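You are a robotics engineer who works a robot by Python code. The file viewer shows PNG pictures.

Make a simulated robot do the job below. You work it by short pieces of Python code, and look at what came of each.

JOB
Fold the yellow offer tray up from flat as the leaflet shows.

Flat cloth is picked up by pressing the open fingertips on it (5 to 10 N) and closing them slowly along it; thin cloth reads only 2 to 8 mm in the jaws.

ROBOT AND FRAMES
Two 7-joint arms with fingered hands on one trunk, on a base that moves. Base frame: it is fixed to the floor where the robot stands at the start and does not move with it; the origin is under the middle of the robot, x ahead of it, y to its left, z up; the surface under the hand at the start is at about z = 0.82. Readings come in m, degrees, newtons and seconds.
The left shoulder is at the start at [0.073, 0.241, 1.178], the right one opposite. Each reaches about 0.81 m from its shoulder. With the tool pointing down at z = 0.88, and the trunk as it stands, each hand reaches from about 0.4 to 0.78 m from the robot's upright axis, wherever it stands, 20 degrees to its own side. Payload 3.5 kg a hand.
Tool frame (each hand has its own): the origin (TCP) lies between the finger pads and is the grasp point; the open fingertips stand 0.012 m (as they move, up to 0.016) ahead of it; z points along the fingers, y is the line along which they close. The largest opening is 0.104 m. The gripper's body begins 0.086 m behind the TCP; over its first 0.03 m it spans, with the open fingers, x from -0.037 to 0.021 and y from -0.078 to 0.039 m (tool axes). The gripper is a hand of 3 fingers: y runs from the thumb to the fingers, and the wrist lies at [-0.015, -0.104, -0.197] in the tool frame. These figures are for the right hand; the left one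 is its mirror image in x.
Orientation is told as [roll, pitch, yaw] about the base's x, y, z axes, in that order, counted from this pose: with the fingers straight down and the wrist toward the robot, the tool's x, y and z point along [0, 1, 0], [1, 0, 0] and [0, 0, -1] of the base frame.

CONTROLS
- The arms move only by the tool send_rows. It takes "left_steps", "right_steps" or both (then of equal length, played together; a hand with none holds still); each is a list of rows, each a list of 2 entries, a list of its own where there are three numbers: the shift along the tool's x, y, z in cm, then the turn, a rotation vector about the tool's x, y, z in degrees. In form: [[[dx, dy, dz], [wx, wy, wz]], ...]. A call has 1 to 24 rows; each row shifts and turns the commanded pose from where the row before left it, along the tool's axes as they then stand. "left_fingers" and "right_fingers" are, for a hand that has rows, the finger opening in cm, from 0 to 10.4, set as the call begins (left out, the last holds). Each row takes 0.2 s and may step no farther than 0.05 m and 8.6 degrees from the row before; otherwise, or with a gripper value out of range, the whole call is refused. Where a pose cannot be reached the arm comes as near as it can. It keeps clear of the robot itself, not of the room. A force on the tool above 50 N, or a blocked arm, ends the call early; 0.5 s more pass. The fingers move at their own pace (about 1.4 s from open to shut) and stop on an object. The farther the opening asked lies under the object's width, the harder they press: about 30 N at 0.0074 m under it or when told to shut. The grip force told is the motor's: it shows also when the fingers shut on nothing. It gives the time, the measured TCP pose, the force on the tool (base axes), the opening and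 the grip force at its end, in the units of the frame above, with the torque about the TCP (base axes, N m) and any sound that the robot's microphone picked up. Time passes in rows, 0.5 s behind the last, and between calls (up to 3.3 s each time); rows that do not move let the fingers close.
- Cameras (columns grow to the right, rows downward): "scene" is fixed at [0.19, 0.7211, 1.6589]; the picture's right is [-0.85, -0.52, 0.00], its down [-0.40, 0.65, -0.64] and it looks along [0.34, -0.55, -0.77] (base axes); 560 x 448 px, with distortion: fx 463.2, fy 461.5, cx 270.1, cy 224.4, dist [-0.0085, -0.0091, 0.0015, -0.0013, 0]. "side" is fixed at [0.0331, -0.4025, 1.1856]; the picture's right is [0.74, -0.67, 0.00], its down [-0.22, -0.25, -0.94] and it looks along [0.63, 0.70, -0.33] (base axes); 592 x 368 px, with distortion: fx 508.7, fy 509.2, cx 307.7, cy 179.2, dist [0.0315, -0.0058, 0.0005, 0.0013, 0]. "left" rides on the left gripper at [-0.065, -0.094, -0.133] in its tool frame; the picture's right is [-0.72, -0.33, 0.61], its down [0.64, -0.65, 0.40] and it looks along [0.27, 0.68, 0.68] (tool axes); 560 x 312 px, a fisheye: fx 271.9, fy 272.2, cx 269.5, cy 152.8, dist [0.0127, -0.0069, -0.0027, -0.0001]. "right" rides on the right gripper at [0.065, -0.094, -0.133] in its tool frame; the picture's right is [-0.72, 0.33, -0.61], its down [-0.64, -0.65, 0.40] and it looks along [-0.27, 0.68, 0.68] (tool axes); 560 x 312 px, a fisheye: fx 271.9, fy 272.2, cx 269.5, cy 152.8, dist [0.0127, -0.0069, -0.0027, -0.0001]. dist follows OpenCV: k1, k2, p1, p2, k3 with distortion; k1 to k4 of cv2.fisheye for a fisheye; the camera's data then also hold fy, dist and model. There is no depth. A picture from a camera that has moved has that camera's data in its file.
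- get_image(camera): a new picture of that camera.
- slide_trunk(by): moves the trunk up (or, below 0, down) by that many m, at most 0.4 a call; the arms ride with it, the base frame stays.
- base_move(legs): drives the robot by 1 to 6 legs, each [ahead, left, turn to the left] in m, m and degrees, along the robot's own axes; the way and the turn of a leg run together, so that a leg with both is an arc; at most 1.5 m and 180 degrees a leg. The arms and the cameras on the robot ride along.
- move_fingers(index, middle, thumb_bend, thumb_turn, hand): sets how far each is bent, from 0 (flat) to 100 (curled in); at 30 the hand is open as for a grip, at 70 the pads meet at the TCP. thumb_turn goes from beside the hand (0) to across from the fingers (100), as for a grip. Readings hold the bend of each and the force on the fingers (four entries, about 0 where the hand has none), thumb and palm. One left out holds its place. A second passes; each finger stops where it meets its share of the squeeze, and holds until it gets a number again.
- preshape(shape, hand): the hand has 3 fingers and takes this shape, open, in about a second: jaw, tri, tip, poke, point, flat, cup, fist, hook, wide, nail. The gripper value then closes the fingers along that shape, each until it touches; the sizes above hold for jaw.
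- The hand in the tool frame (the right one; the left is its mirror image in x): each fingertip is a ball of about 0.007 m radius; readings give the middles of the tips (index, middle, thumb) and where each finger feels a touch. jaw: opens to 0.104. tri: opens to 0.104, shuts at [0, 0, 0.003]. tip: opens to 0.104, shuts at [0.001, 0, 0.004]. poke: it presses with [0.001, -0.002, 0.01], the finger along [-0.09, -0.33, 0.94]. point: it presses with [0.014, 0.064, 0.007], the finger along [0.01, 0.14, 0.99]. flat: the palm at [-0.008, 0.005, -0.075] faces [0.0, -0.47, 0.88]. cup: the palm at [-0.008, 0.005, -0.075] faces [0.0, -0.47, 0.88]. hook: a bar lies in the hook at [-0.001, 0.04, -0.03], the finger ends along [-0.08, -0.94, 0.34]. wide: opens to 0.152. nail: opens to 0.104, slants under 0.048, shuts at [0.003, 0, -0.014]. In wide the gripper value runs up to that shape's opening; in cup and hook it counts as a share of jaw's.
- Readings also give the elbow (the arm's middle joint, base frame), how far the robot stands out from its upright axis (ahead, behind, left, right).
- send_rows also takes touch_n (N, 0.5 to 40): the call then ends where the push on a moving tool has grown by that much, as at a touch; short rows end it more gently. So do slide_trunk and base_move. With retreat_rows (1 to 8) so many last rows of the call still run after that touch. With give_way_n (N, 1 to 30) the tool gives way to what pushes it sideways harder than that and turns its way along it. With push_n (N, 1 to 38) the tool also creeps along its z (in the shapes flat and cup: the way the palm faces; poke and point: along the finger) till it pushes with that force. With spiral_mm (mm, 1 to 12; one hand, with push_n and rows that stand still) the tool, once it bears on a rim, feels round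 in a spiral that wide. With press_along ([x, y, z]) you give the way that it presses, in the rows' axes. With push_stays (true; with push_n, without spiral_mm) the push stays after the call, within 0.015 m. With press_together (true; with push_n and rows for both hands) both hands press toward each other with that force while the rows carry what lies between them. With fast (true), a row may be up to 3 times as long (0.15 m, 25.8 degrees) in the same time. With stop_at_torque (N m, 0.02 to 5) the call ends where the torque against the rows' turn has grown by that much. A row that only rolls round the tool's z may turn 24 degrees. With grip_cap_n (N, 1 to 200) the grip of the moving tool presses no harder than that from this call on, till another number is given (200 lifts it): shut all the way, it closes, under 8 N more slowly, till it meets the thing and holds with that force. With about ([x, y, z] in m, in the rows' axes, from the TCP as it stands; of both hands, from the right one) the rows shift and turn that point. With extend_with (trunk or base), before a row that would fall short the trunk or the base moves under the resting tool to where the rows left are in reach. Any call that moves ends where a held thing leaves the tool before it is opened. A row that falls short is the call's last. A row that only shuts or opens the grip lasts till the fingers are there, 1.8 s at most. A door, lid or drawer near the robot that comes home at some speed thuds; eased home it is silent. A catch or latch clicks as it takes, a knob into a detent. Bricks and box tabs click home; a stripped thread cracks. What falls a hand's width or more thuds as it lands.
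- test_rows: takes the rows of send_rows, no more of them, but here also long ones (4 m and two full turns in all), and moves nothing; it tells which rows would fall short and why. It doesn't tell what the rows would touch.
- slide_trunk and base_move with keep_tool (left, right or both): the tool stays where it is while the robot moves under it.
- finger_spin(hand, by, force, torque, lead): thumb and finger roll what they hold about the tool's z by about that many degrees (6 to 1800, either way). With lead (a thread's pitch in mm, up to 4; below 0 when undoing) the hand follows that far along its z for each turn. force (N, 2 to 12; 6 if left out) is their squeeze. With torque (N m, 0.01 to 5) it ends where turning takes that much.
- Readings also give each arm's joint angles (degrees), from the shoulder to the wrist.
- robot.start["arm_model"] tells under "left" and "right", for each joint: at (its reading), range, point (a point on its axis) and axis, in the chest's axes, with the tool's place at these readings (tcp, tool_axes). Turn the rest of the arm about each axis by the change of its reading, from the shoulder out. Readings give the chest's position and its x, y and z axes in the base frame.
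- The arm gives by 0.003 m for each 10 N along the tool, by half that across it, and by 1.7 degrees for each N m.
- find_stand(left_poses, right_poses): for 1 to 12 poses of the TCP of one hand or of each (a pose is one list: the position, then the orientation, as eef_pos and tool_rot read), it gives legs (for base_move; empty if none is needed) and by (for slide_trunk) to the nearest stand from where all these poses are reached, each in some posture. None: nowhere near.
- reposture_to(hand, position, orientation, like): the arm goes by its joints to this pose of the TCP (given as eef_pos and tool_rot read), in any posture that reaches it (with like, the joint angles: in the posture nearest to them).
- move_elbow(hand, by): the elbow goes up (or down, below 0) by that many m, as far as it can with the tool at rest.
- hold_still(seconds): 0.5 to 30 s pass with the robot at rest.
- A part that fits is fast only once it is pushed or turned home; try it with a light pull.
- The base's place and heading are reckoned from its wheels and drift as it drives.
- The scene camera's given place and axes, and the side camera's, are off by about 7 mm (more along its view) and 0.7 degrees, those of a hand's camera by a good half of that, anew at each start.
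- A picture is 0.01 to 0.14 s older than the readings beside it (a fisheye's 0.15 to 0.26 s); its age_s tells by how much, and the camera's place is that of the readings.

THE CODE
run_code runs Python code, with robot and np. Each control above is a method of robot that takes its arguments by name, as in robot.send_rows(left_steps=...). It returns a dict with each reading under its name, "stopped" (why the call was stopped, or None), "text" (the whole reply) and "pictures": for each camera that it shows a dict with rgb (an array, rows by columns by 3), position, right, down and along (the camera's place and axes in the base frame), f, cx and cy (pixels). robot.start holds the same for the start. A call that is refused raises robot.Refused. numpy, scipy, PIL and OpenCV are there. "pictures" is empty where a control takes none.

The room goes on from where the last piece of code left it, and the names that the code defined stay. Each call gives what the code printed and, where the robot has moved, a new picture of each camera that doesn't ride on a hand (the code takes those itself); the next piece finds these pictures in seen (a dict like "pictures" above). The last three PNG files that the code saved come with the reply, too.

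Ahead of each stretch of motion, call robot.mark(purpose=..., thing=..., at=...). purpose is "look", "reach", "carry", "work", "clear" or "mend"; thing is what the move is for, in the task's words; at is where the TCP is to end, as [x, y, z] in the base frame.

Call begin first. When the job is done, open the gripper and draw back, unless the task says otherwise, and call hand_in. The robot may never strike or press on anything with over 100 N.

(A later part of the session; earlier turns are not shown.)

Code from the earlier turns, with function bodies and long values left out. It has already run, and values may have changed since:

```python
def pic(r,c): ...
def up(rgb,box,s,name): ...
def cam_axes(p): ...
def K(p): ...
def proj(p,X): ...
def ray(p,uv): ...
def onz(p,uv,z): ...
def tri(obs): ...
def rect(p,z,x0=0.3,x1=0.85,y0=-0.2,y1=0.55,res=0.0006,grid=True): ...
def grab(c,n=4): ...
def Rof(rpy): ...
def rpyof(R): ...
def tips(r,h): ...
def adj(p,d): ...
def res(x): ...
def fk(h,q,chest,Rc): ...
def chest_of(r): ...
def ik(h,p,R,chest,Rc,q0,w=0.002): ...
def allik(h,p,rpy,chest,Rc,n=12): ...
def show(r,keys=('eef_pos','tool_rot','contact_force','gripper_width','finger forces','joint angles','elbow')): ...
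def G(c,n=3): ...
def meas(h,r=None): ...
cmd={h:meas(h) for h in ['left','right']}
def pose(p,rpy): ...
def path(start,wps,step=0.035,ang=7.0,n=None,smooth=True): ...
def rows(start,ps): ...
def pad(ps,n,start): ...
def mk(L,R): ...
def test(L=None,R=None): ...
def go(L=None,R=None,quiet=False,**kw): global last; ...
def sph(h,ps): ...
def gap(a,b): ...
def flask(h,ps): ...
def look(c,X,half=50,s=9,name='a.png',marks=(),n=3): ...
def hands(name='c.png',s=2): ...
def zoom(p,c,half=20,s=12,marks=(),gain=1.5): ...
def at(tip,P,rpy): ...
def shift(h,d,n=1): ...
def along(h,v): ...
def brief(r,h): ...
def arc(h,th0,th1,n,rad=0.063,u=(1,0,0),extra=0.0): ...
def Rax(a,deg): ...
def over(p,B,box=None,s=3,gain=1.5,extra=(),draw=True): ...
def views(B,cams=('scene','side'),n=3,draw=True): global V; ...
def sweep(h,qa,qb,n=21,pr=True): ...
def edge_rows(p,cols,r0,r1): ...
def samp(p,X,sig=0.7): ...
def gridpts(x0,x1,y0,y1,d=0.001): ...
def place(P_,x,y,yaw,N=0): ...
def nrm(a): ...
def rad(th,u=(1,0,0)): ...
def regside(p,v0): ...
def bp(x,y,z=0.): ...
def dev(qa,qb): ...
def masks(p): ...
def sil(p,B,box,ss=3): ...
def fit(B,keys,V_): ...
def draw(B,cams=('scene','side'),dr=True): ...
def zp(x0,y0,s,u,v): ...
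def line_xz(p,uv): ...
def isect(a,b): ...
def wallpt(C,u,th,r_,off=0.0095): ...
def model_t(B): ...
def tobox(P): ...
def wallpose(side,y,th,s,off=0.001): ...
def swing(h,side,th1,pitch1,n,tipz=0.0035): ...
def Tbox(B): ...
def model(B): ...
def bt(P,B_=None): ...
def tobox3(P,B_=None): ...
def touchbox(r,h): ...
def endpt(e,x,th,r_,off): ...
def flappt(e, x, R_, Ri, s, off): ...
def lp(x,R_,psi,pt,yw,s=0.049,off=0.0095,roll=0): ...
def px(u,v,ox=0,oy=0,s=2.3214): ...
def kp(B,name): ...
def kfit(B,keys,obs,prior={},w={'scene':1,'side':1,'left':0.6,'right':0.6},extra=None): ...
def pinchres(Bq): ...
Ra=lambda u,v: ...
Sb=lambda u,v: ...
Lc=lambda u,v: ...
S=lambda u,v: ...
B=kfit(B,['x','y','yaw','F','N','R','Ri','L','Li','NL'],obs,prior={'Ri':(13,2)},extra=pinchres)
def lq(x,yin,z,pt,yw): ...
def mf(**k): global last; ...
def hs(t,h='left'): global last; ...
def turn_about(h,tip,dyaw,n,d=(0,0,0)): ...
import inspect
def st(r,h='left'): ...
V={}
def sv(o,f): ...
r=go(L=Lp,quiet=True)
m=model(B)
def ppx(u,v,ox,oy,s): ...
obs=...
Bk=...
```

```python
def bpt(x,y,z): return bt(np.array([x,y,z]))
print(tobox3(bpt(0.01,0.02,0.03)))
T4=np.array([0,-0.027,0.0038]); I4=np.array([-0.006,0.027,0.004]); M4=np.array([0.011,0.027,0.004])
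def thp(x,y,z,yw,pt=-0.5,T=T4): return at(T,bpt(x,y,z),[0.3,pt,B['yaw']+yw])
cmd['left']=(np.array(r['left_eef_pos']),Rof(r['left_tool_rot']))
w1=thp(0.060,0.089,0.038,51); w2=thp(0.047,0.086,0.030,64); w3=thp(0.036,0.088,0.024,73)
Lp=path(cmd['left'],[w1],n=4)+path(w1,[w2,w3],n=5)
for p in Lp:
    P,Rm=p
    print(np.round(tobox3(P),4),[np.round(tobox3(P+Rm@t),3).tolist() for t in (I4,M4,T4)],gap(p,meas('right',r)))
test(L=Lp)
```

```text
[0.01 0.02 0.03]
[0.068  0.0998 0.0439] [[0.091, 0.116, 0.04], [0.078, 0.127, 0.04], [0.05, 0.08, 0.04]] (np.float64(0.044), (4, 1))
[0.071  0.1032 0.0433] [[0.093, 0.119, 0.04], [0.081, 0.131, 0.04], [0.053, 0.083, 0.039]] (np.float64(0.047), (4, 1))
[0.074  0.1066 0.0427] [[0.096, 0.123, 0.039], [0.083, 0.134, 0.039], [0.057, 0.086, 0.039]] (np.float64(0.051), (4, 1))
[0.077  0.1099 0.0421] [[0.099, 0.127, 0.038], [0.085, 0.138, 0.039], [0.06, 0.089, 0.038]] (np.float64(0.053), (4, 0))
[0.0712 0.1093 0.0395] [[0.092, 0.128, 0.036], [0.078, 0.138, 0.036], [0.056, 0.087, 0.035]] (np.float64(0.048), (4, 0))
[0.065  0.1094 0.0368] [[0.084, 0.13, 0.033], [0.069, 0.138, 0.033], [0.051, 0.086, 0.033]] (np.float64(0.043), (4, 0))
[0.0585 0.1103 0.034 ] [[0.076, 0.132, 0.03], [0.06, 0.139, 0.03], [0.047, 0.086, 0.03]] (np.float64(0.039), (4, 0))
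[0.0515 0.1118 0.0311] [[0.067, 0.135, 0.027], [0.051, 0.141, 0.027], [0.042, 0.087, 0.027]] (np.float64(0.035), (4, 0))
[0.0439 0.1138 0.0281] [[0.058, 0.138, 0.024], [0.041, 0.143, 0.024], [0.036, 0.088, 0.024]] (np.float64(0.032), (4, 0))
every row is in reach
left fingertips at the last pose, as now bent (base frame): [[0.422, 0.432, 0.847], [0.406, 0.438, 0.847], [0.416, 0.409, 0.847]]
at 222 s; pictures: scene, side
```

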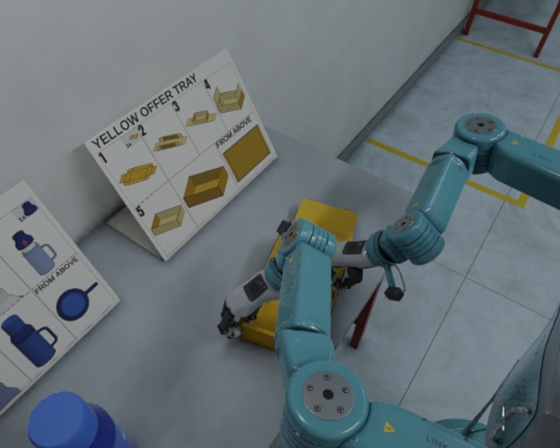

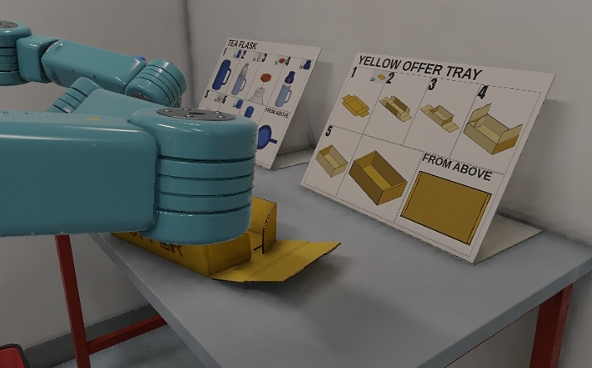

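```python
cmd['left']=(np.array([0.4395,0.3955,0.8664]),Rof([0.3,-0.8,57.4]))
w1=thp(0.059,0.087,0.038,51); w2=thp(0.047,0.084,0.030,64); w3=thp(0.036,0.086,0.024,73)
Lp=path(cmd['left'],[w1],n=4)+path(w1,[w2,w3],n=6)
robot.mark(purpose='work',thing='left inner flap of the offer tray',at=[float(v) for v in Lp[-1][0]])
r=go(L=Lp,quiet=True,left_fingers=4.0,grip_cap_n=200); st(r); st(r,'right'); print(r['left_touch'], r['left_fingertips'], r['left_grasp_force'])
views(B,('left','right','scene'),n=3,draw=True)
```

```text
t 224.8 stopped None sound []
left pos [0.4136 0.4041 0.8501] rot [0.4, -0.6, 84.8] F [1.9, -1.8, 1.4] bend [55.0, 55.0, 56.0, 100.0] ff [0.0, 0.0, 0.1, 0.0, 2.3, 0.1]
 tips box [[0.058, 0.1389, 0.0248], [0.0401, 0.1435, 0.0247], [0.0364, 0.0889, 0.025]]
t 224.8 stopped None sound []
right pos [0.3345 0.2293 0.8645] rot [0.1, -1.3, 5.0] F [-1.3, 4.9, 15.9] bend [72.0, 72.0, 64.0, 100.0] ff [19.5, 11.1, 0.0, 0.0, 29.3, 0.0]
 tips box [[-0.0696, -0.0354, 0.0396], [-0.0676, -0.0516, 0.0397], [-0.0803, -0.0415, 0.04]]
[None, None, [0.0008, -0.0218, 0.0059]] [[-0.0065, 0.0275, 0.0038], [0.012, 0.0268, 0.004], [0.0, -0.0265, 0.0029]] 0.0
at 225 s; pictures: scene, side, a.png, b.png, c.png
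```

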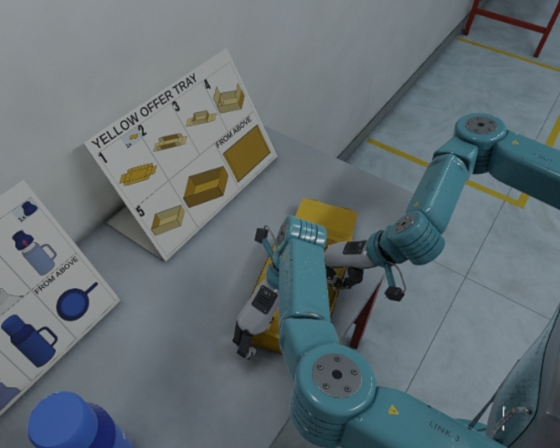

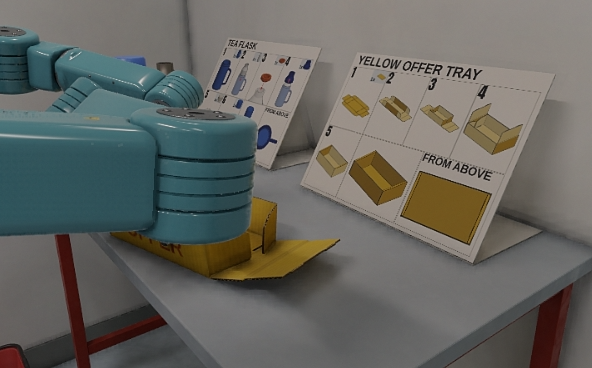

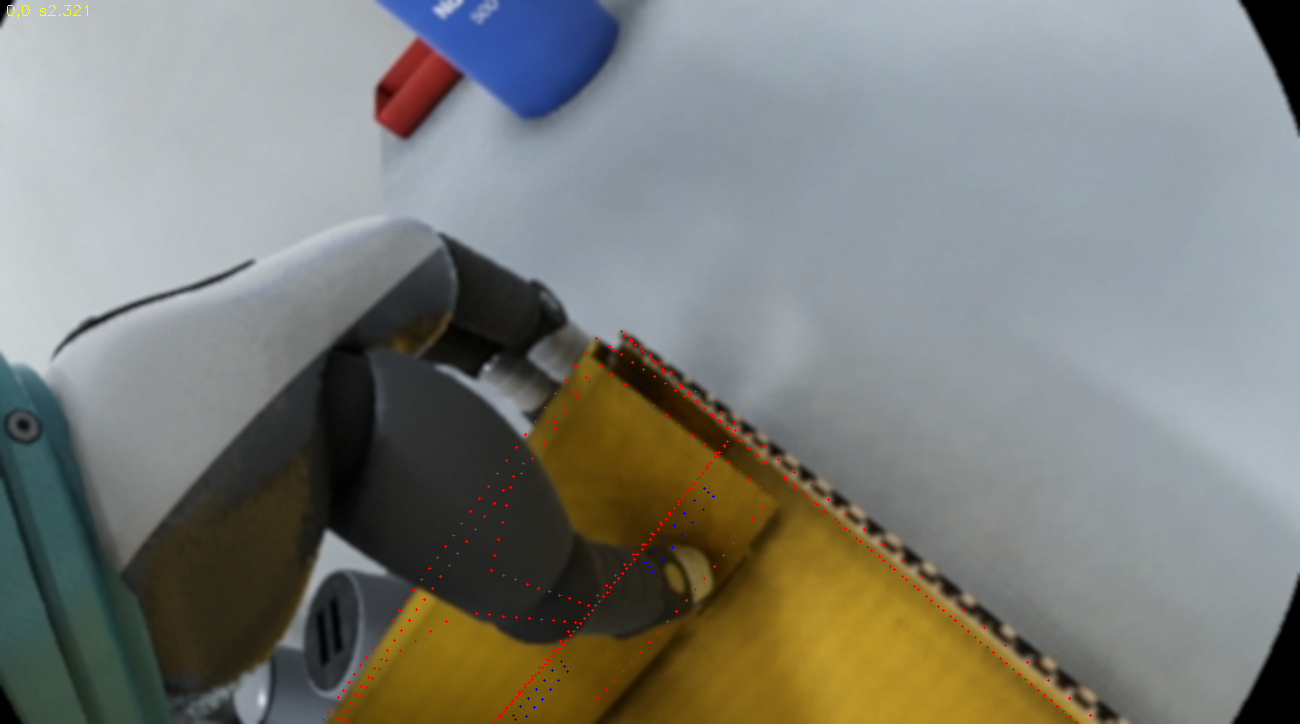

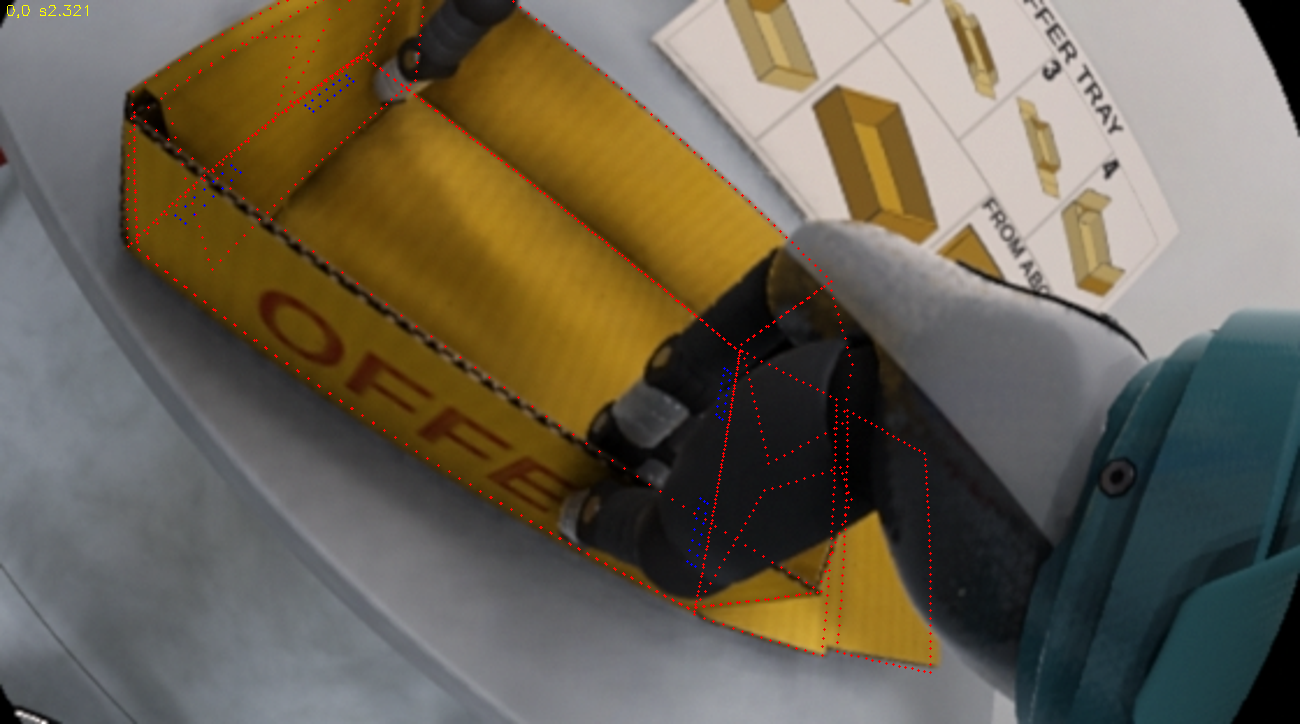

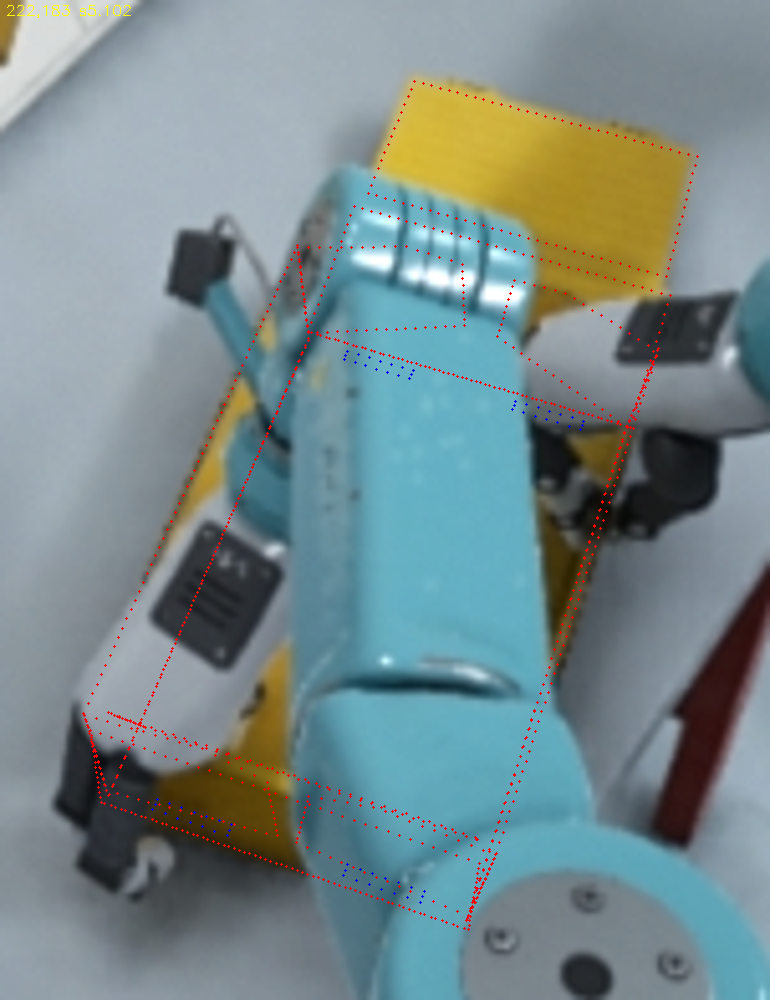

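```python
robot.mark(purpose='work',thing='left inner flap of the offer tray',at=[float(v) for v in cmd['left'][0]])
r=go(L=[cmd['left']],quiet=True,left_fingers=0); st(r); st(r,'right'); print(r['left_touch'], r['left_fingertips'], r['left_grasp_force'],r['left_gripper_width'])
print([l for l in r['text'].split('\n') if not l.startswith(('left_','right_'))])
views(B,('left','right'),n=2,draw=False)
sv(over(V['right'],B,box=(40,0,240,130),s=6,draw=True),'c.png')
```

```text
t 226.4 stopped None sound []
left pos [0.4115 0.4043 0.8494] rot [0.4, -0.4, 84.8] F [1.0, 0.9, 2.0] bend [64.0, 68.0, 55.0, 100.0] ff [0.4, 2.0, 0.1, 0.0, 2.1, 0.0]
 tips box [[0.053, 0.1276, 0.0238], [0.0338, 0.1271, 0.0223], [0.0348, 0.0868, 0.0242]]
t 226.4 stopped None sound []
right pos [0.3345 0.2293 0.8645] rot [0.0, -1.3, 5.0] F [-1.5, 3.9, 16.0] bend [72.0, 72.0, 64.0, 100.0] ff [19.5, 11.1, 0.1, 0.0, 29.1, 0.0]
 tips box [[-0.068, -0.0351, 0.0398], [-0.0676, -0.0517, 0.0397], [-0.0803, -0.0415, 0.04]]
[[-0.0077, 0.0092, 0.0025], [0.0099, 0.0032, 0.0045], [0.0012, -0.0234, 0.0063]] [[-0.007, 0.0153, 0.0039], [0.0113, 0.0093, 0.0054], [-0.0011, -0.029, 0.0031]] 20.2 0.0224
['t: 226.4', "left joints allow a turn about the tool's z of: [220.0, -40.0]", 'trunk travel left (down, up): [-0.206, 0.548]', 'robot x, y, heading: [-0.1716, 0.2697, 0.3]', 'stands out: [0.655, 0.24, 0.319, 0.402]', 'chest position: [-0.0947, 0.2707, 1.1123]', 'chest axes: [[0.9767, 0.0087, -0.2143], [-0.009, 1.0, -0.0005], [0.2143, 0.0024, 0.9768]]']
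at 227 s; pictures: scene, side, a.png, b.png, c.png
```

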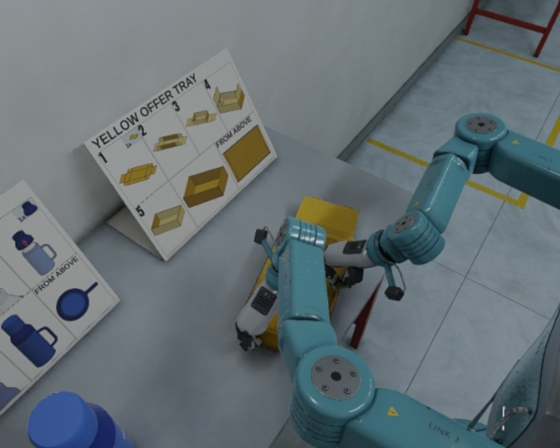

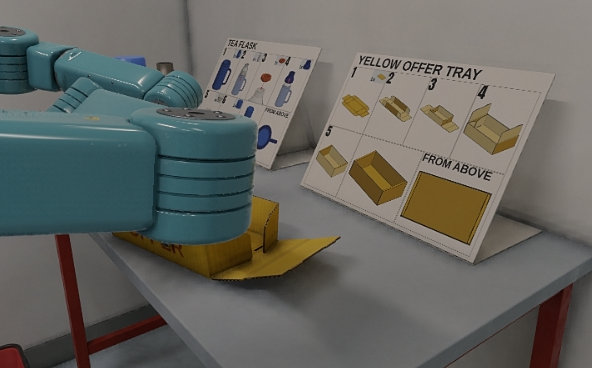

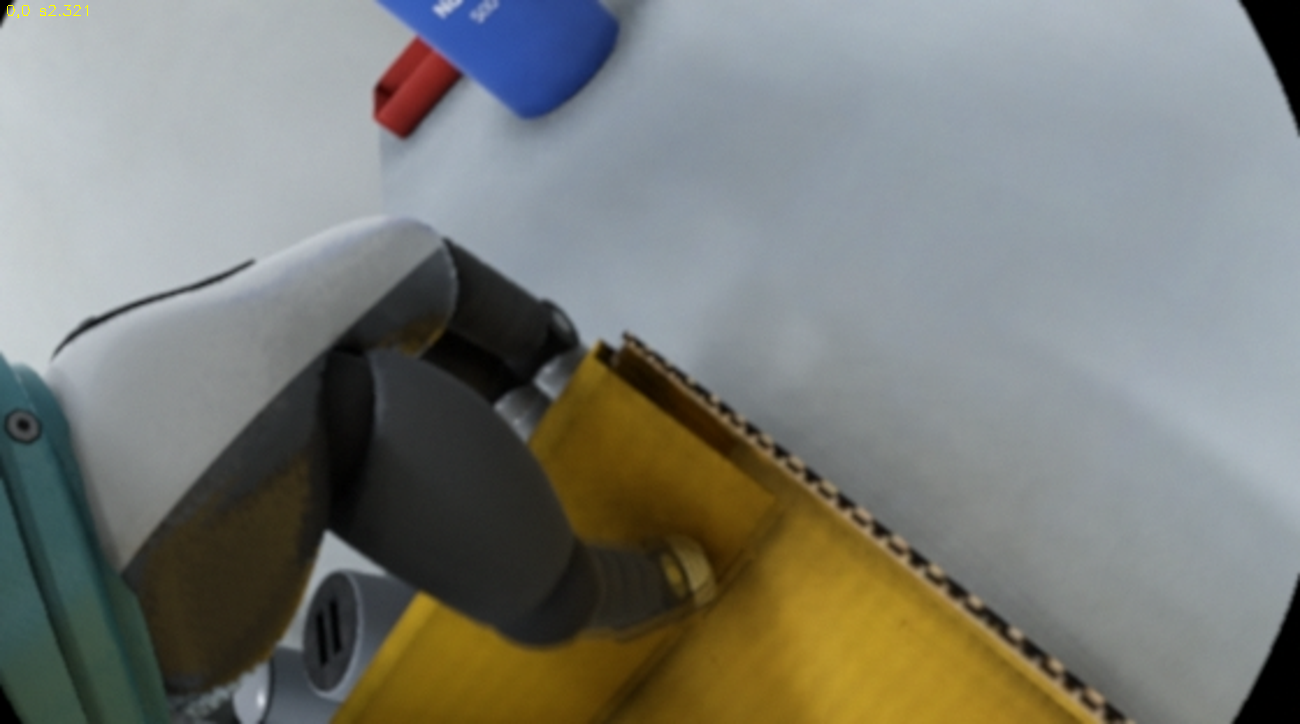

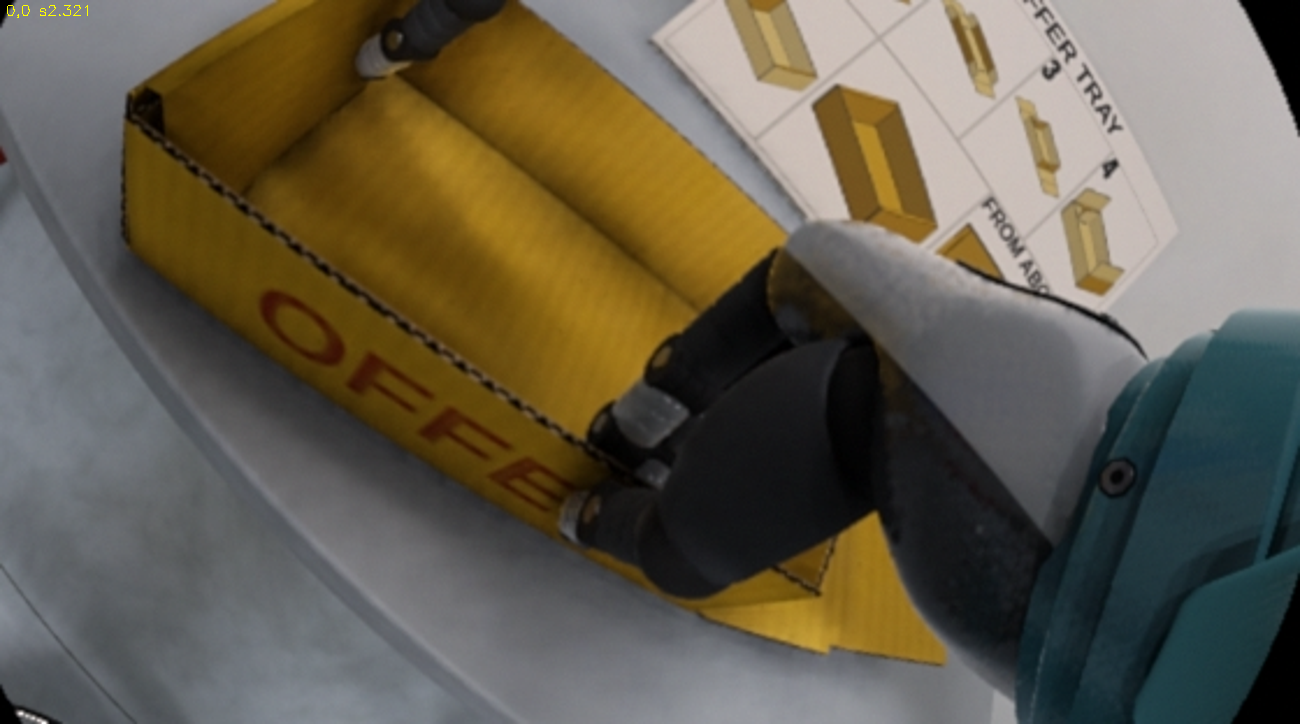

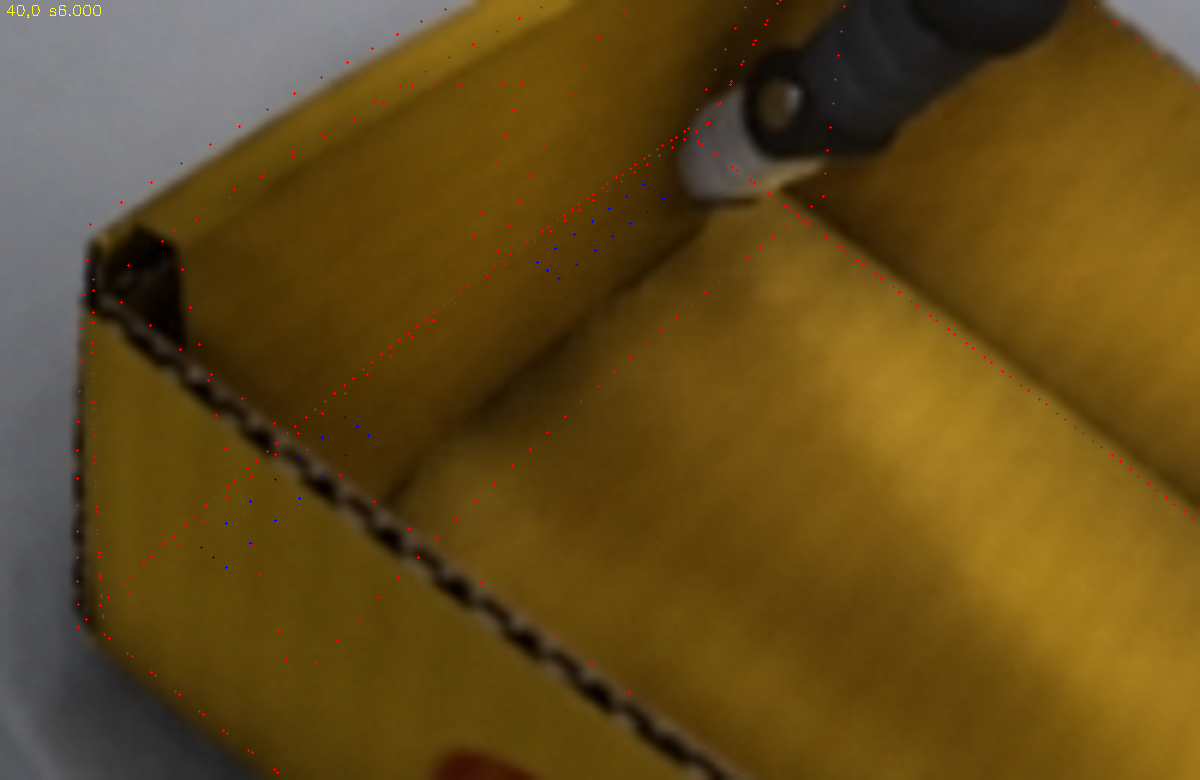

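```python
def oth(r): print([l for l in r['text'].split('\n') if not l.startswith(('left_','right_','chest','trunk','stands','robot x','left joints','right joints'))])
r=robot.hold_still(seconds=1.0); st(r); st(r,'right'); oth(r); print(r['left_touch'], r['left_fingertips'], r['left_grasp_force'],r['left_gripper_width'])
views(B,('left','right'),n=2,draw=False)
sv(over(V['right'],B,box=(40,0,240,130),s=6,draw=True),'c.png')
```

```text
t 228.0 stopped None sound []
left pos [0.4116 0.4051 0.8503] rot [0.5, -0.6, 84.8] F [1.1, 4.0, 0.0] bend [71.0, 71.0, 61.0, 100.0] ff [17.2, 8.3, 0.0, 0.0, 21.5, 0.0]
 tips box [[0.049, 0.1198, 0.0268], [0.0351, 0.1198, 0.0267], [0.0406, 0.1012, 0.0273]]
t 228.0 stopped None sound []
right pos [0.333  0.2293 0.8635] rot [-0.1, -1.2, 4.8] F [-1.0, 0.1, 16.5] bend [72.0, 72.0, 64.0, 100.0] ff [20.2, 10.3, 0.0, 0.0, 29.5, 0.0]
 tips box [[-0.0695, -0.0348, 0.0388], [-0.0691, -0.0514, 0.0387], [-0.0818, -0.0411, 0.039]]
['t: 228.0']
[[-0.0063, 0.0025, 0.0016], [0.0065, -0.0017, 0.0023], [-0.0016, -0.0094, 0.0006]] [[-0.0053, 0.0059, 0.0017], [0.008, 0.0019, 0.0019], [-0.0026, -0.0143, 0.001]] 29.6 0.0085
at 228 s; pictures: scene, side, a.png, b.png, c.png
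```

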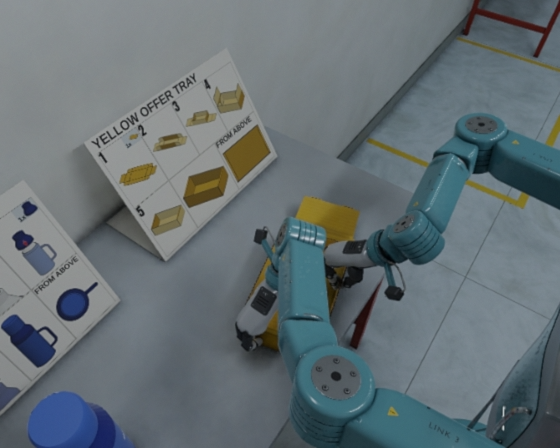

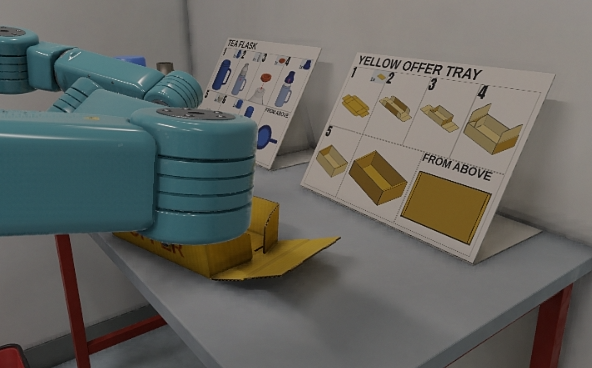

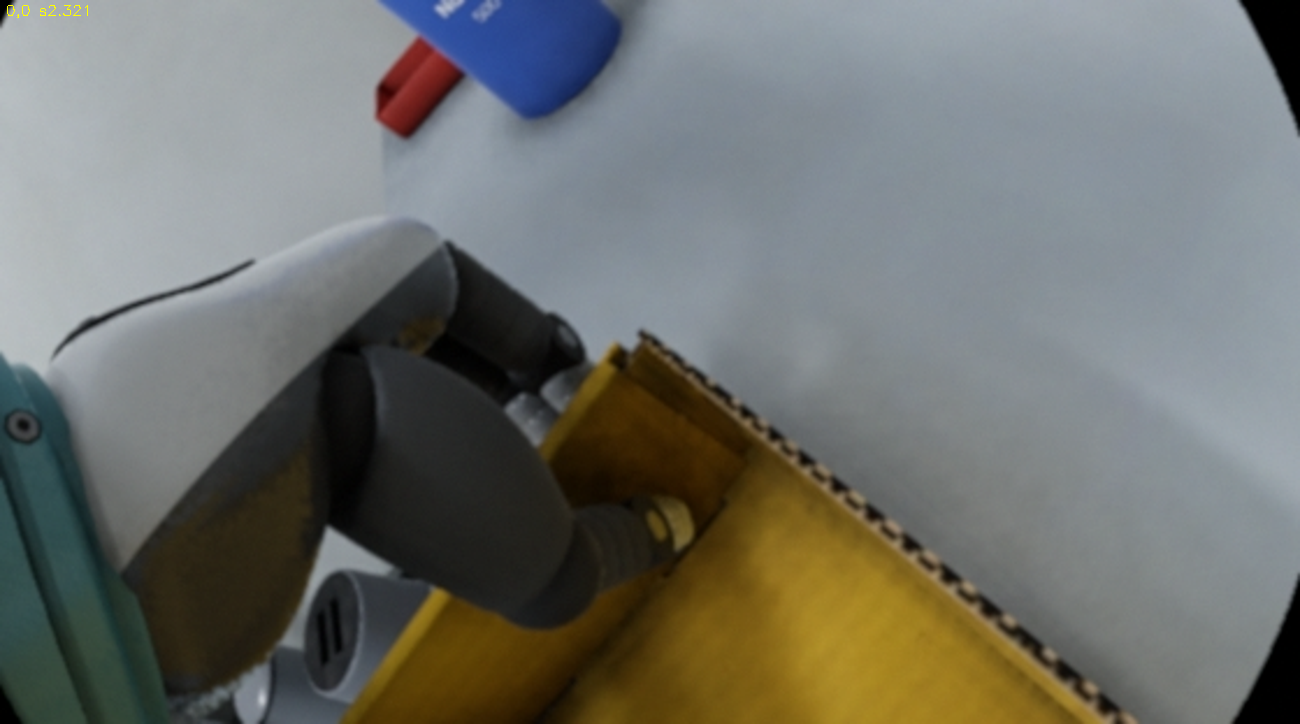

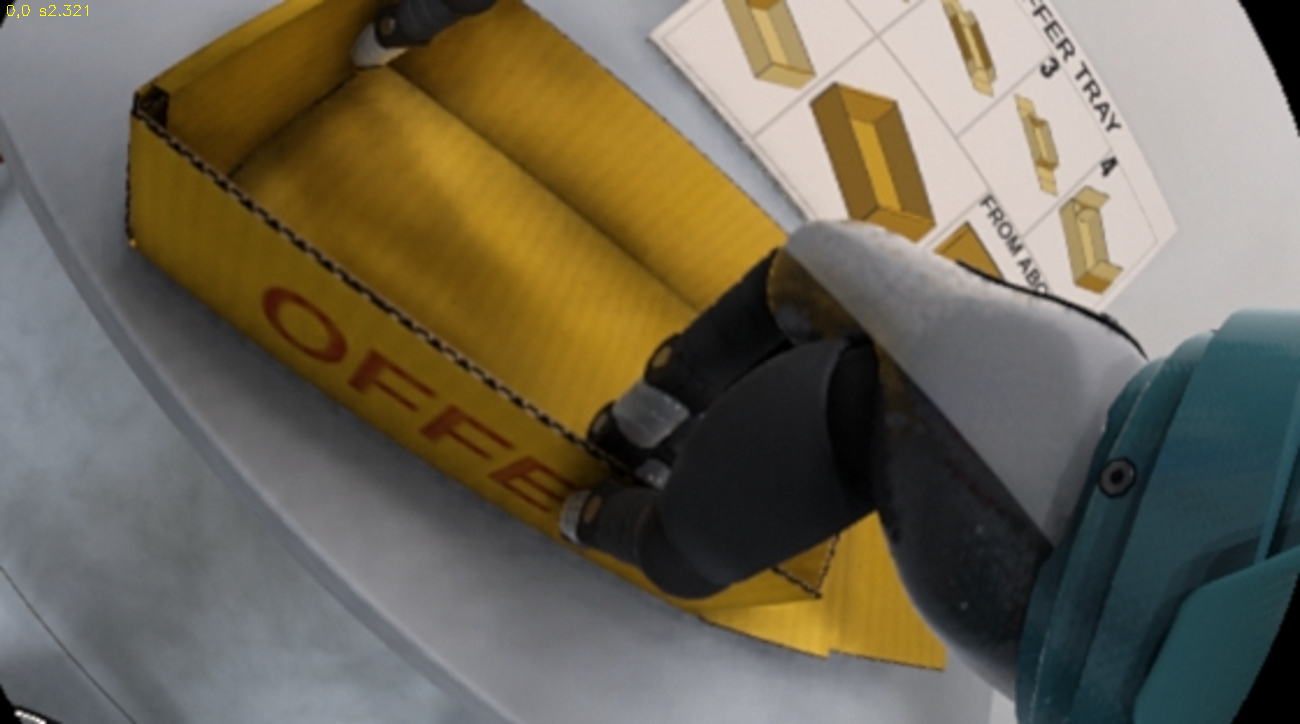

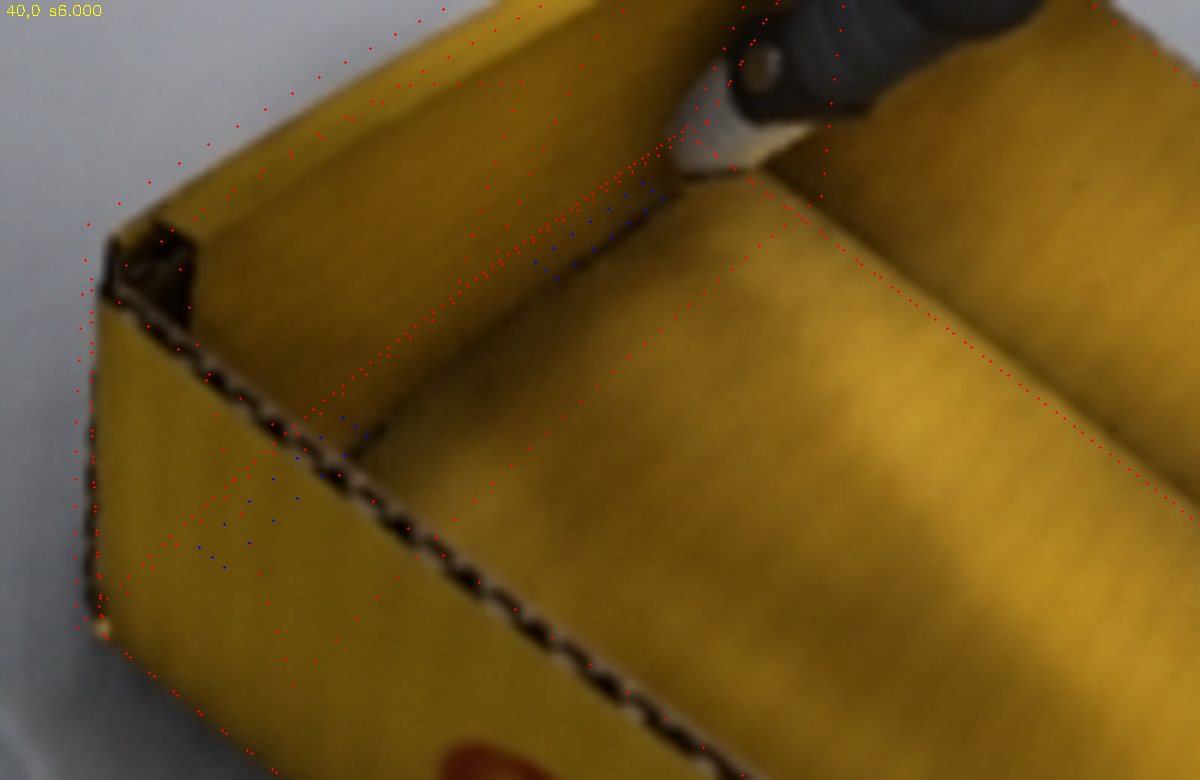

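```python
print([k for k in r.keys()])
robot.mark(purpose='work',thing='left inner flap of the offer tray',at=[0.4116,0.4051,0.847])
r=robot.send_rows(left_steps=[[[0,0,0],[0,0,0]]]*6,push_n=26); st(r); st(r,'right'); oth(r); print(r['left_touch'], r['left_fingertips'], r['left_grasp_force'],r['left_gripper_width'])
views(B,('left','right'),n=2,draw=False)
sv(over(V['right'],B,box=(40,0,240,130),s=6,draw=True),'c.png')
```

```text
['stopped', 'text', 't', 'left_eef_pos', 'left_tool_rot', 'left_contact_force', 'left_mean force', 'left_wrist_torque', 'left_gripper_width', 'left_grasp_force', 'left_shape', 'left_bend', 'left_finger forces', 'left_fingertips', 'left_touch', 'left_joint angles', 'left_elbow', 'right_eef_pos', 'right_tool_rot', 'right_contact_force', 'right_mean force', 'right_wrist_torque', 'right_gripper_width', 'right_grasp_force', 'right_shape', 'right_bend', 'right_finger forces', 'right_fingertips', 'right_touch', 'right_joint angles', 'right_elbow', 'trunk travel left (down, up)', 'robot x, y, heading', 'stands out', 'chest position', 'chest axes', 'pictures']
t 229.3 stopped None sound []
left pos [0.4118 0.4036 0.8457] rot [-0.2, -0.7, 84.9] F [0.8, 2.6, 24.4] bend [71.0, 72.0, 61.0, 100.0] ff [21.1, 9.3, 0.0, 0.0, 27.0, 0.0]
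 tips box [[0.0472, 0.1186, 0.0215], [0.0303, 0.12, 0.022], [0.0404, 0.1012, 0.0237]]
t 229.3 stopped None sound []
right pos [0.3326 0.2292 0.8636] rot [-0.1, -1.4, 4.6] F [2.5, 0.6, 15.5] bend [72.0, 72.0, 65.0, 100.0] ff [21.0, 10.8, 0.0, 0.0, 28.4, 0.0]
 tips box [[-0.0699, -0.0348, 0.0389], [-0.0695, -0.0514, 0.0388], [-0.0822, -0.0411, 0.0391]]
['t: 229.3']
[[-0.0047, 0.0029, 0.002], [0.012, -0.002, 0.0021], [-0.0011, -0.0083, -0.0003]] [[-0.0036, 0.0056, 0.0025], [0.013, 0.0022, 0.0018], [-0.002, -0.0129, 0.0]] 29.8 0.0083
at 229 s; pictures: scene, side, a.png, b.png, c.png
```

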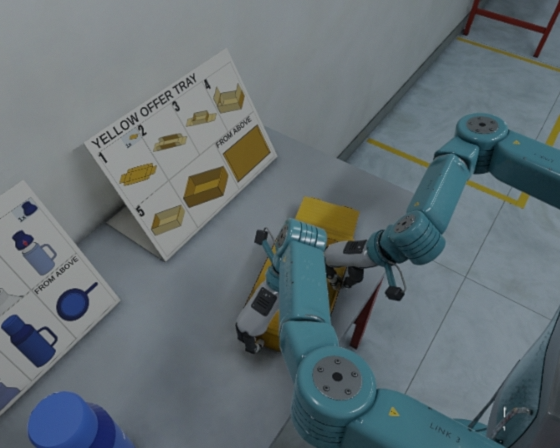

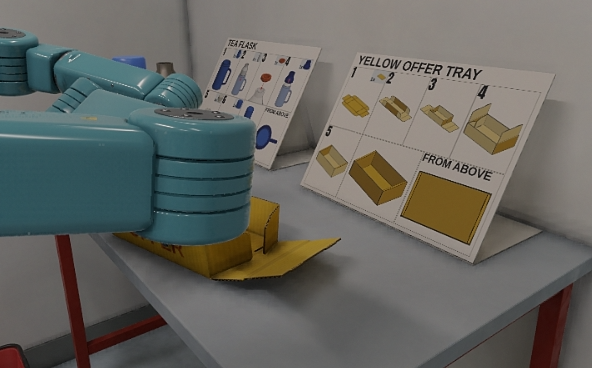

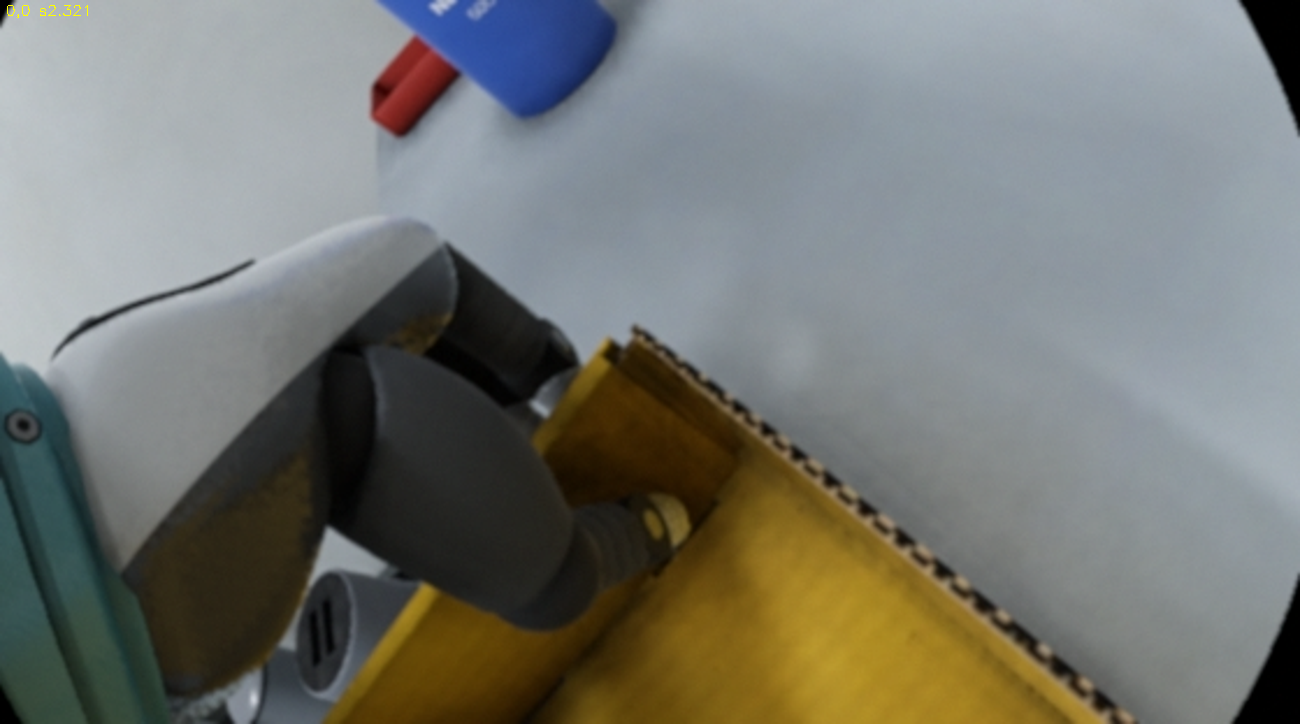

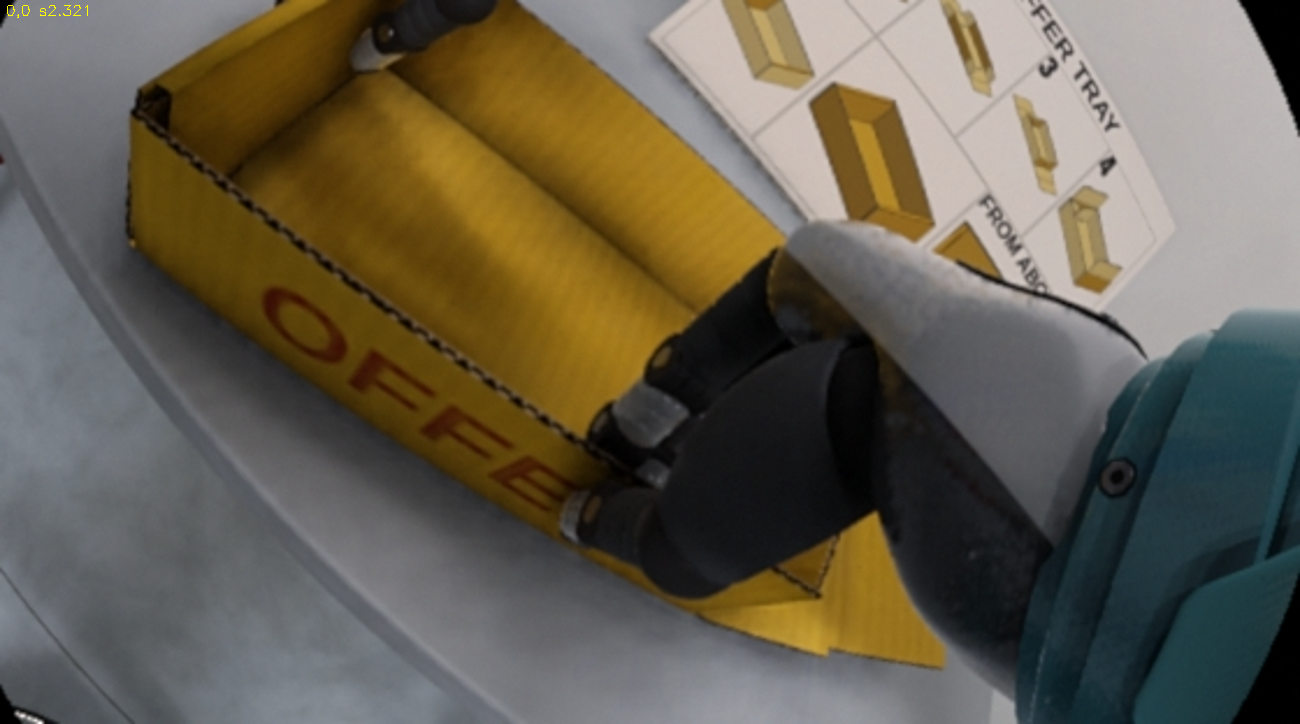

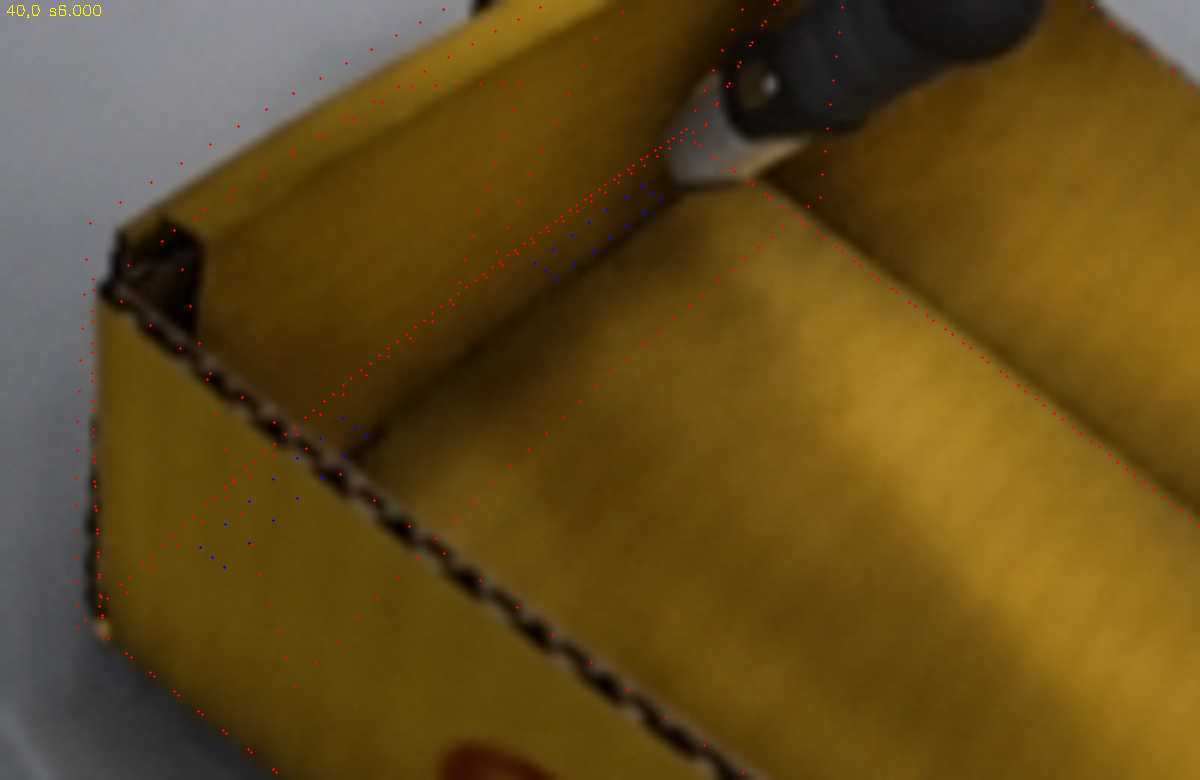

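```python
V['right']=G('right',12); V['left']=G('left',12); V['scene']=G('scene',6)
sv(over(V['left'],B,box=(230,170,350,300),s=9,gain=3.0,draw=False),'a.png')
sv(over(V['right'],B,box=(50,0,190,100),s=9,gain=3.0,draw=False),'b.png')
sv(over(V['left'],B,box=(225,125,305,185),s=14,gain=2.5,draw=False),'c.png')
```

```text
at 229 s; pictures: a.png, b.png, c.png
```

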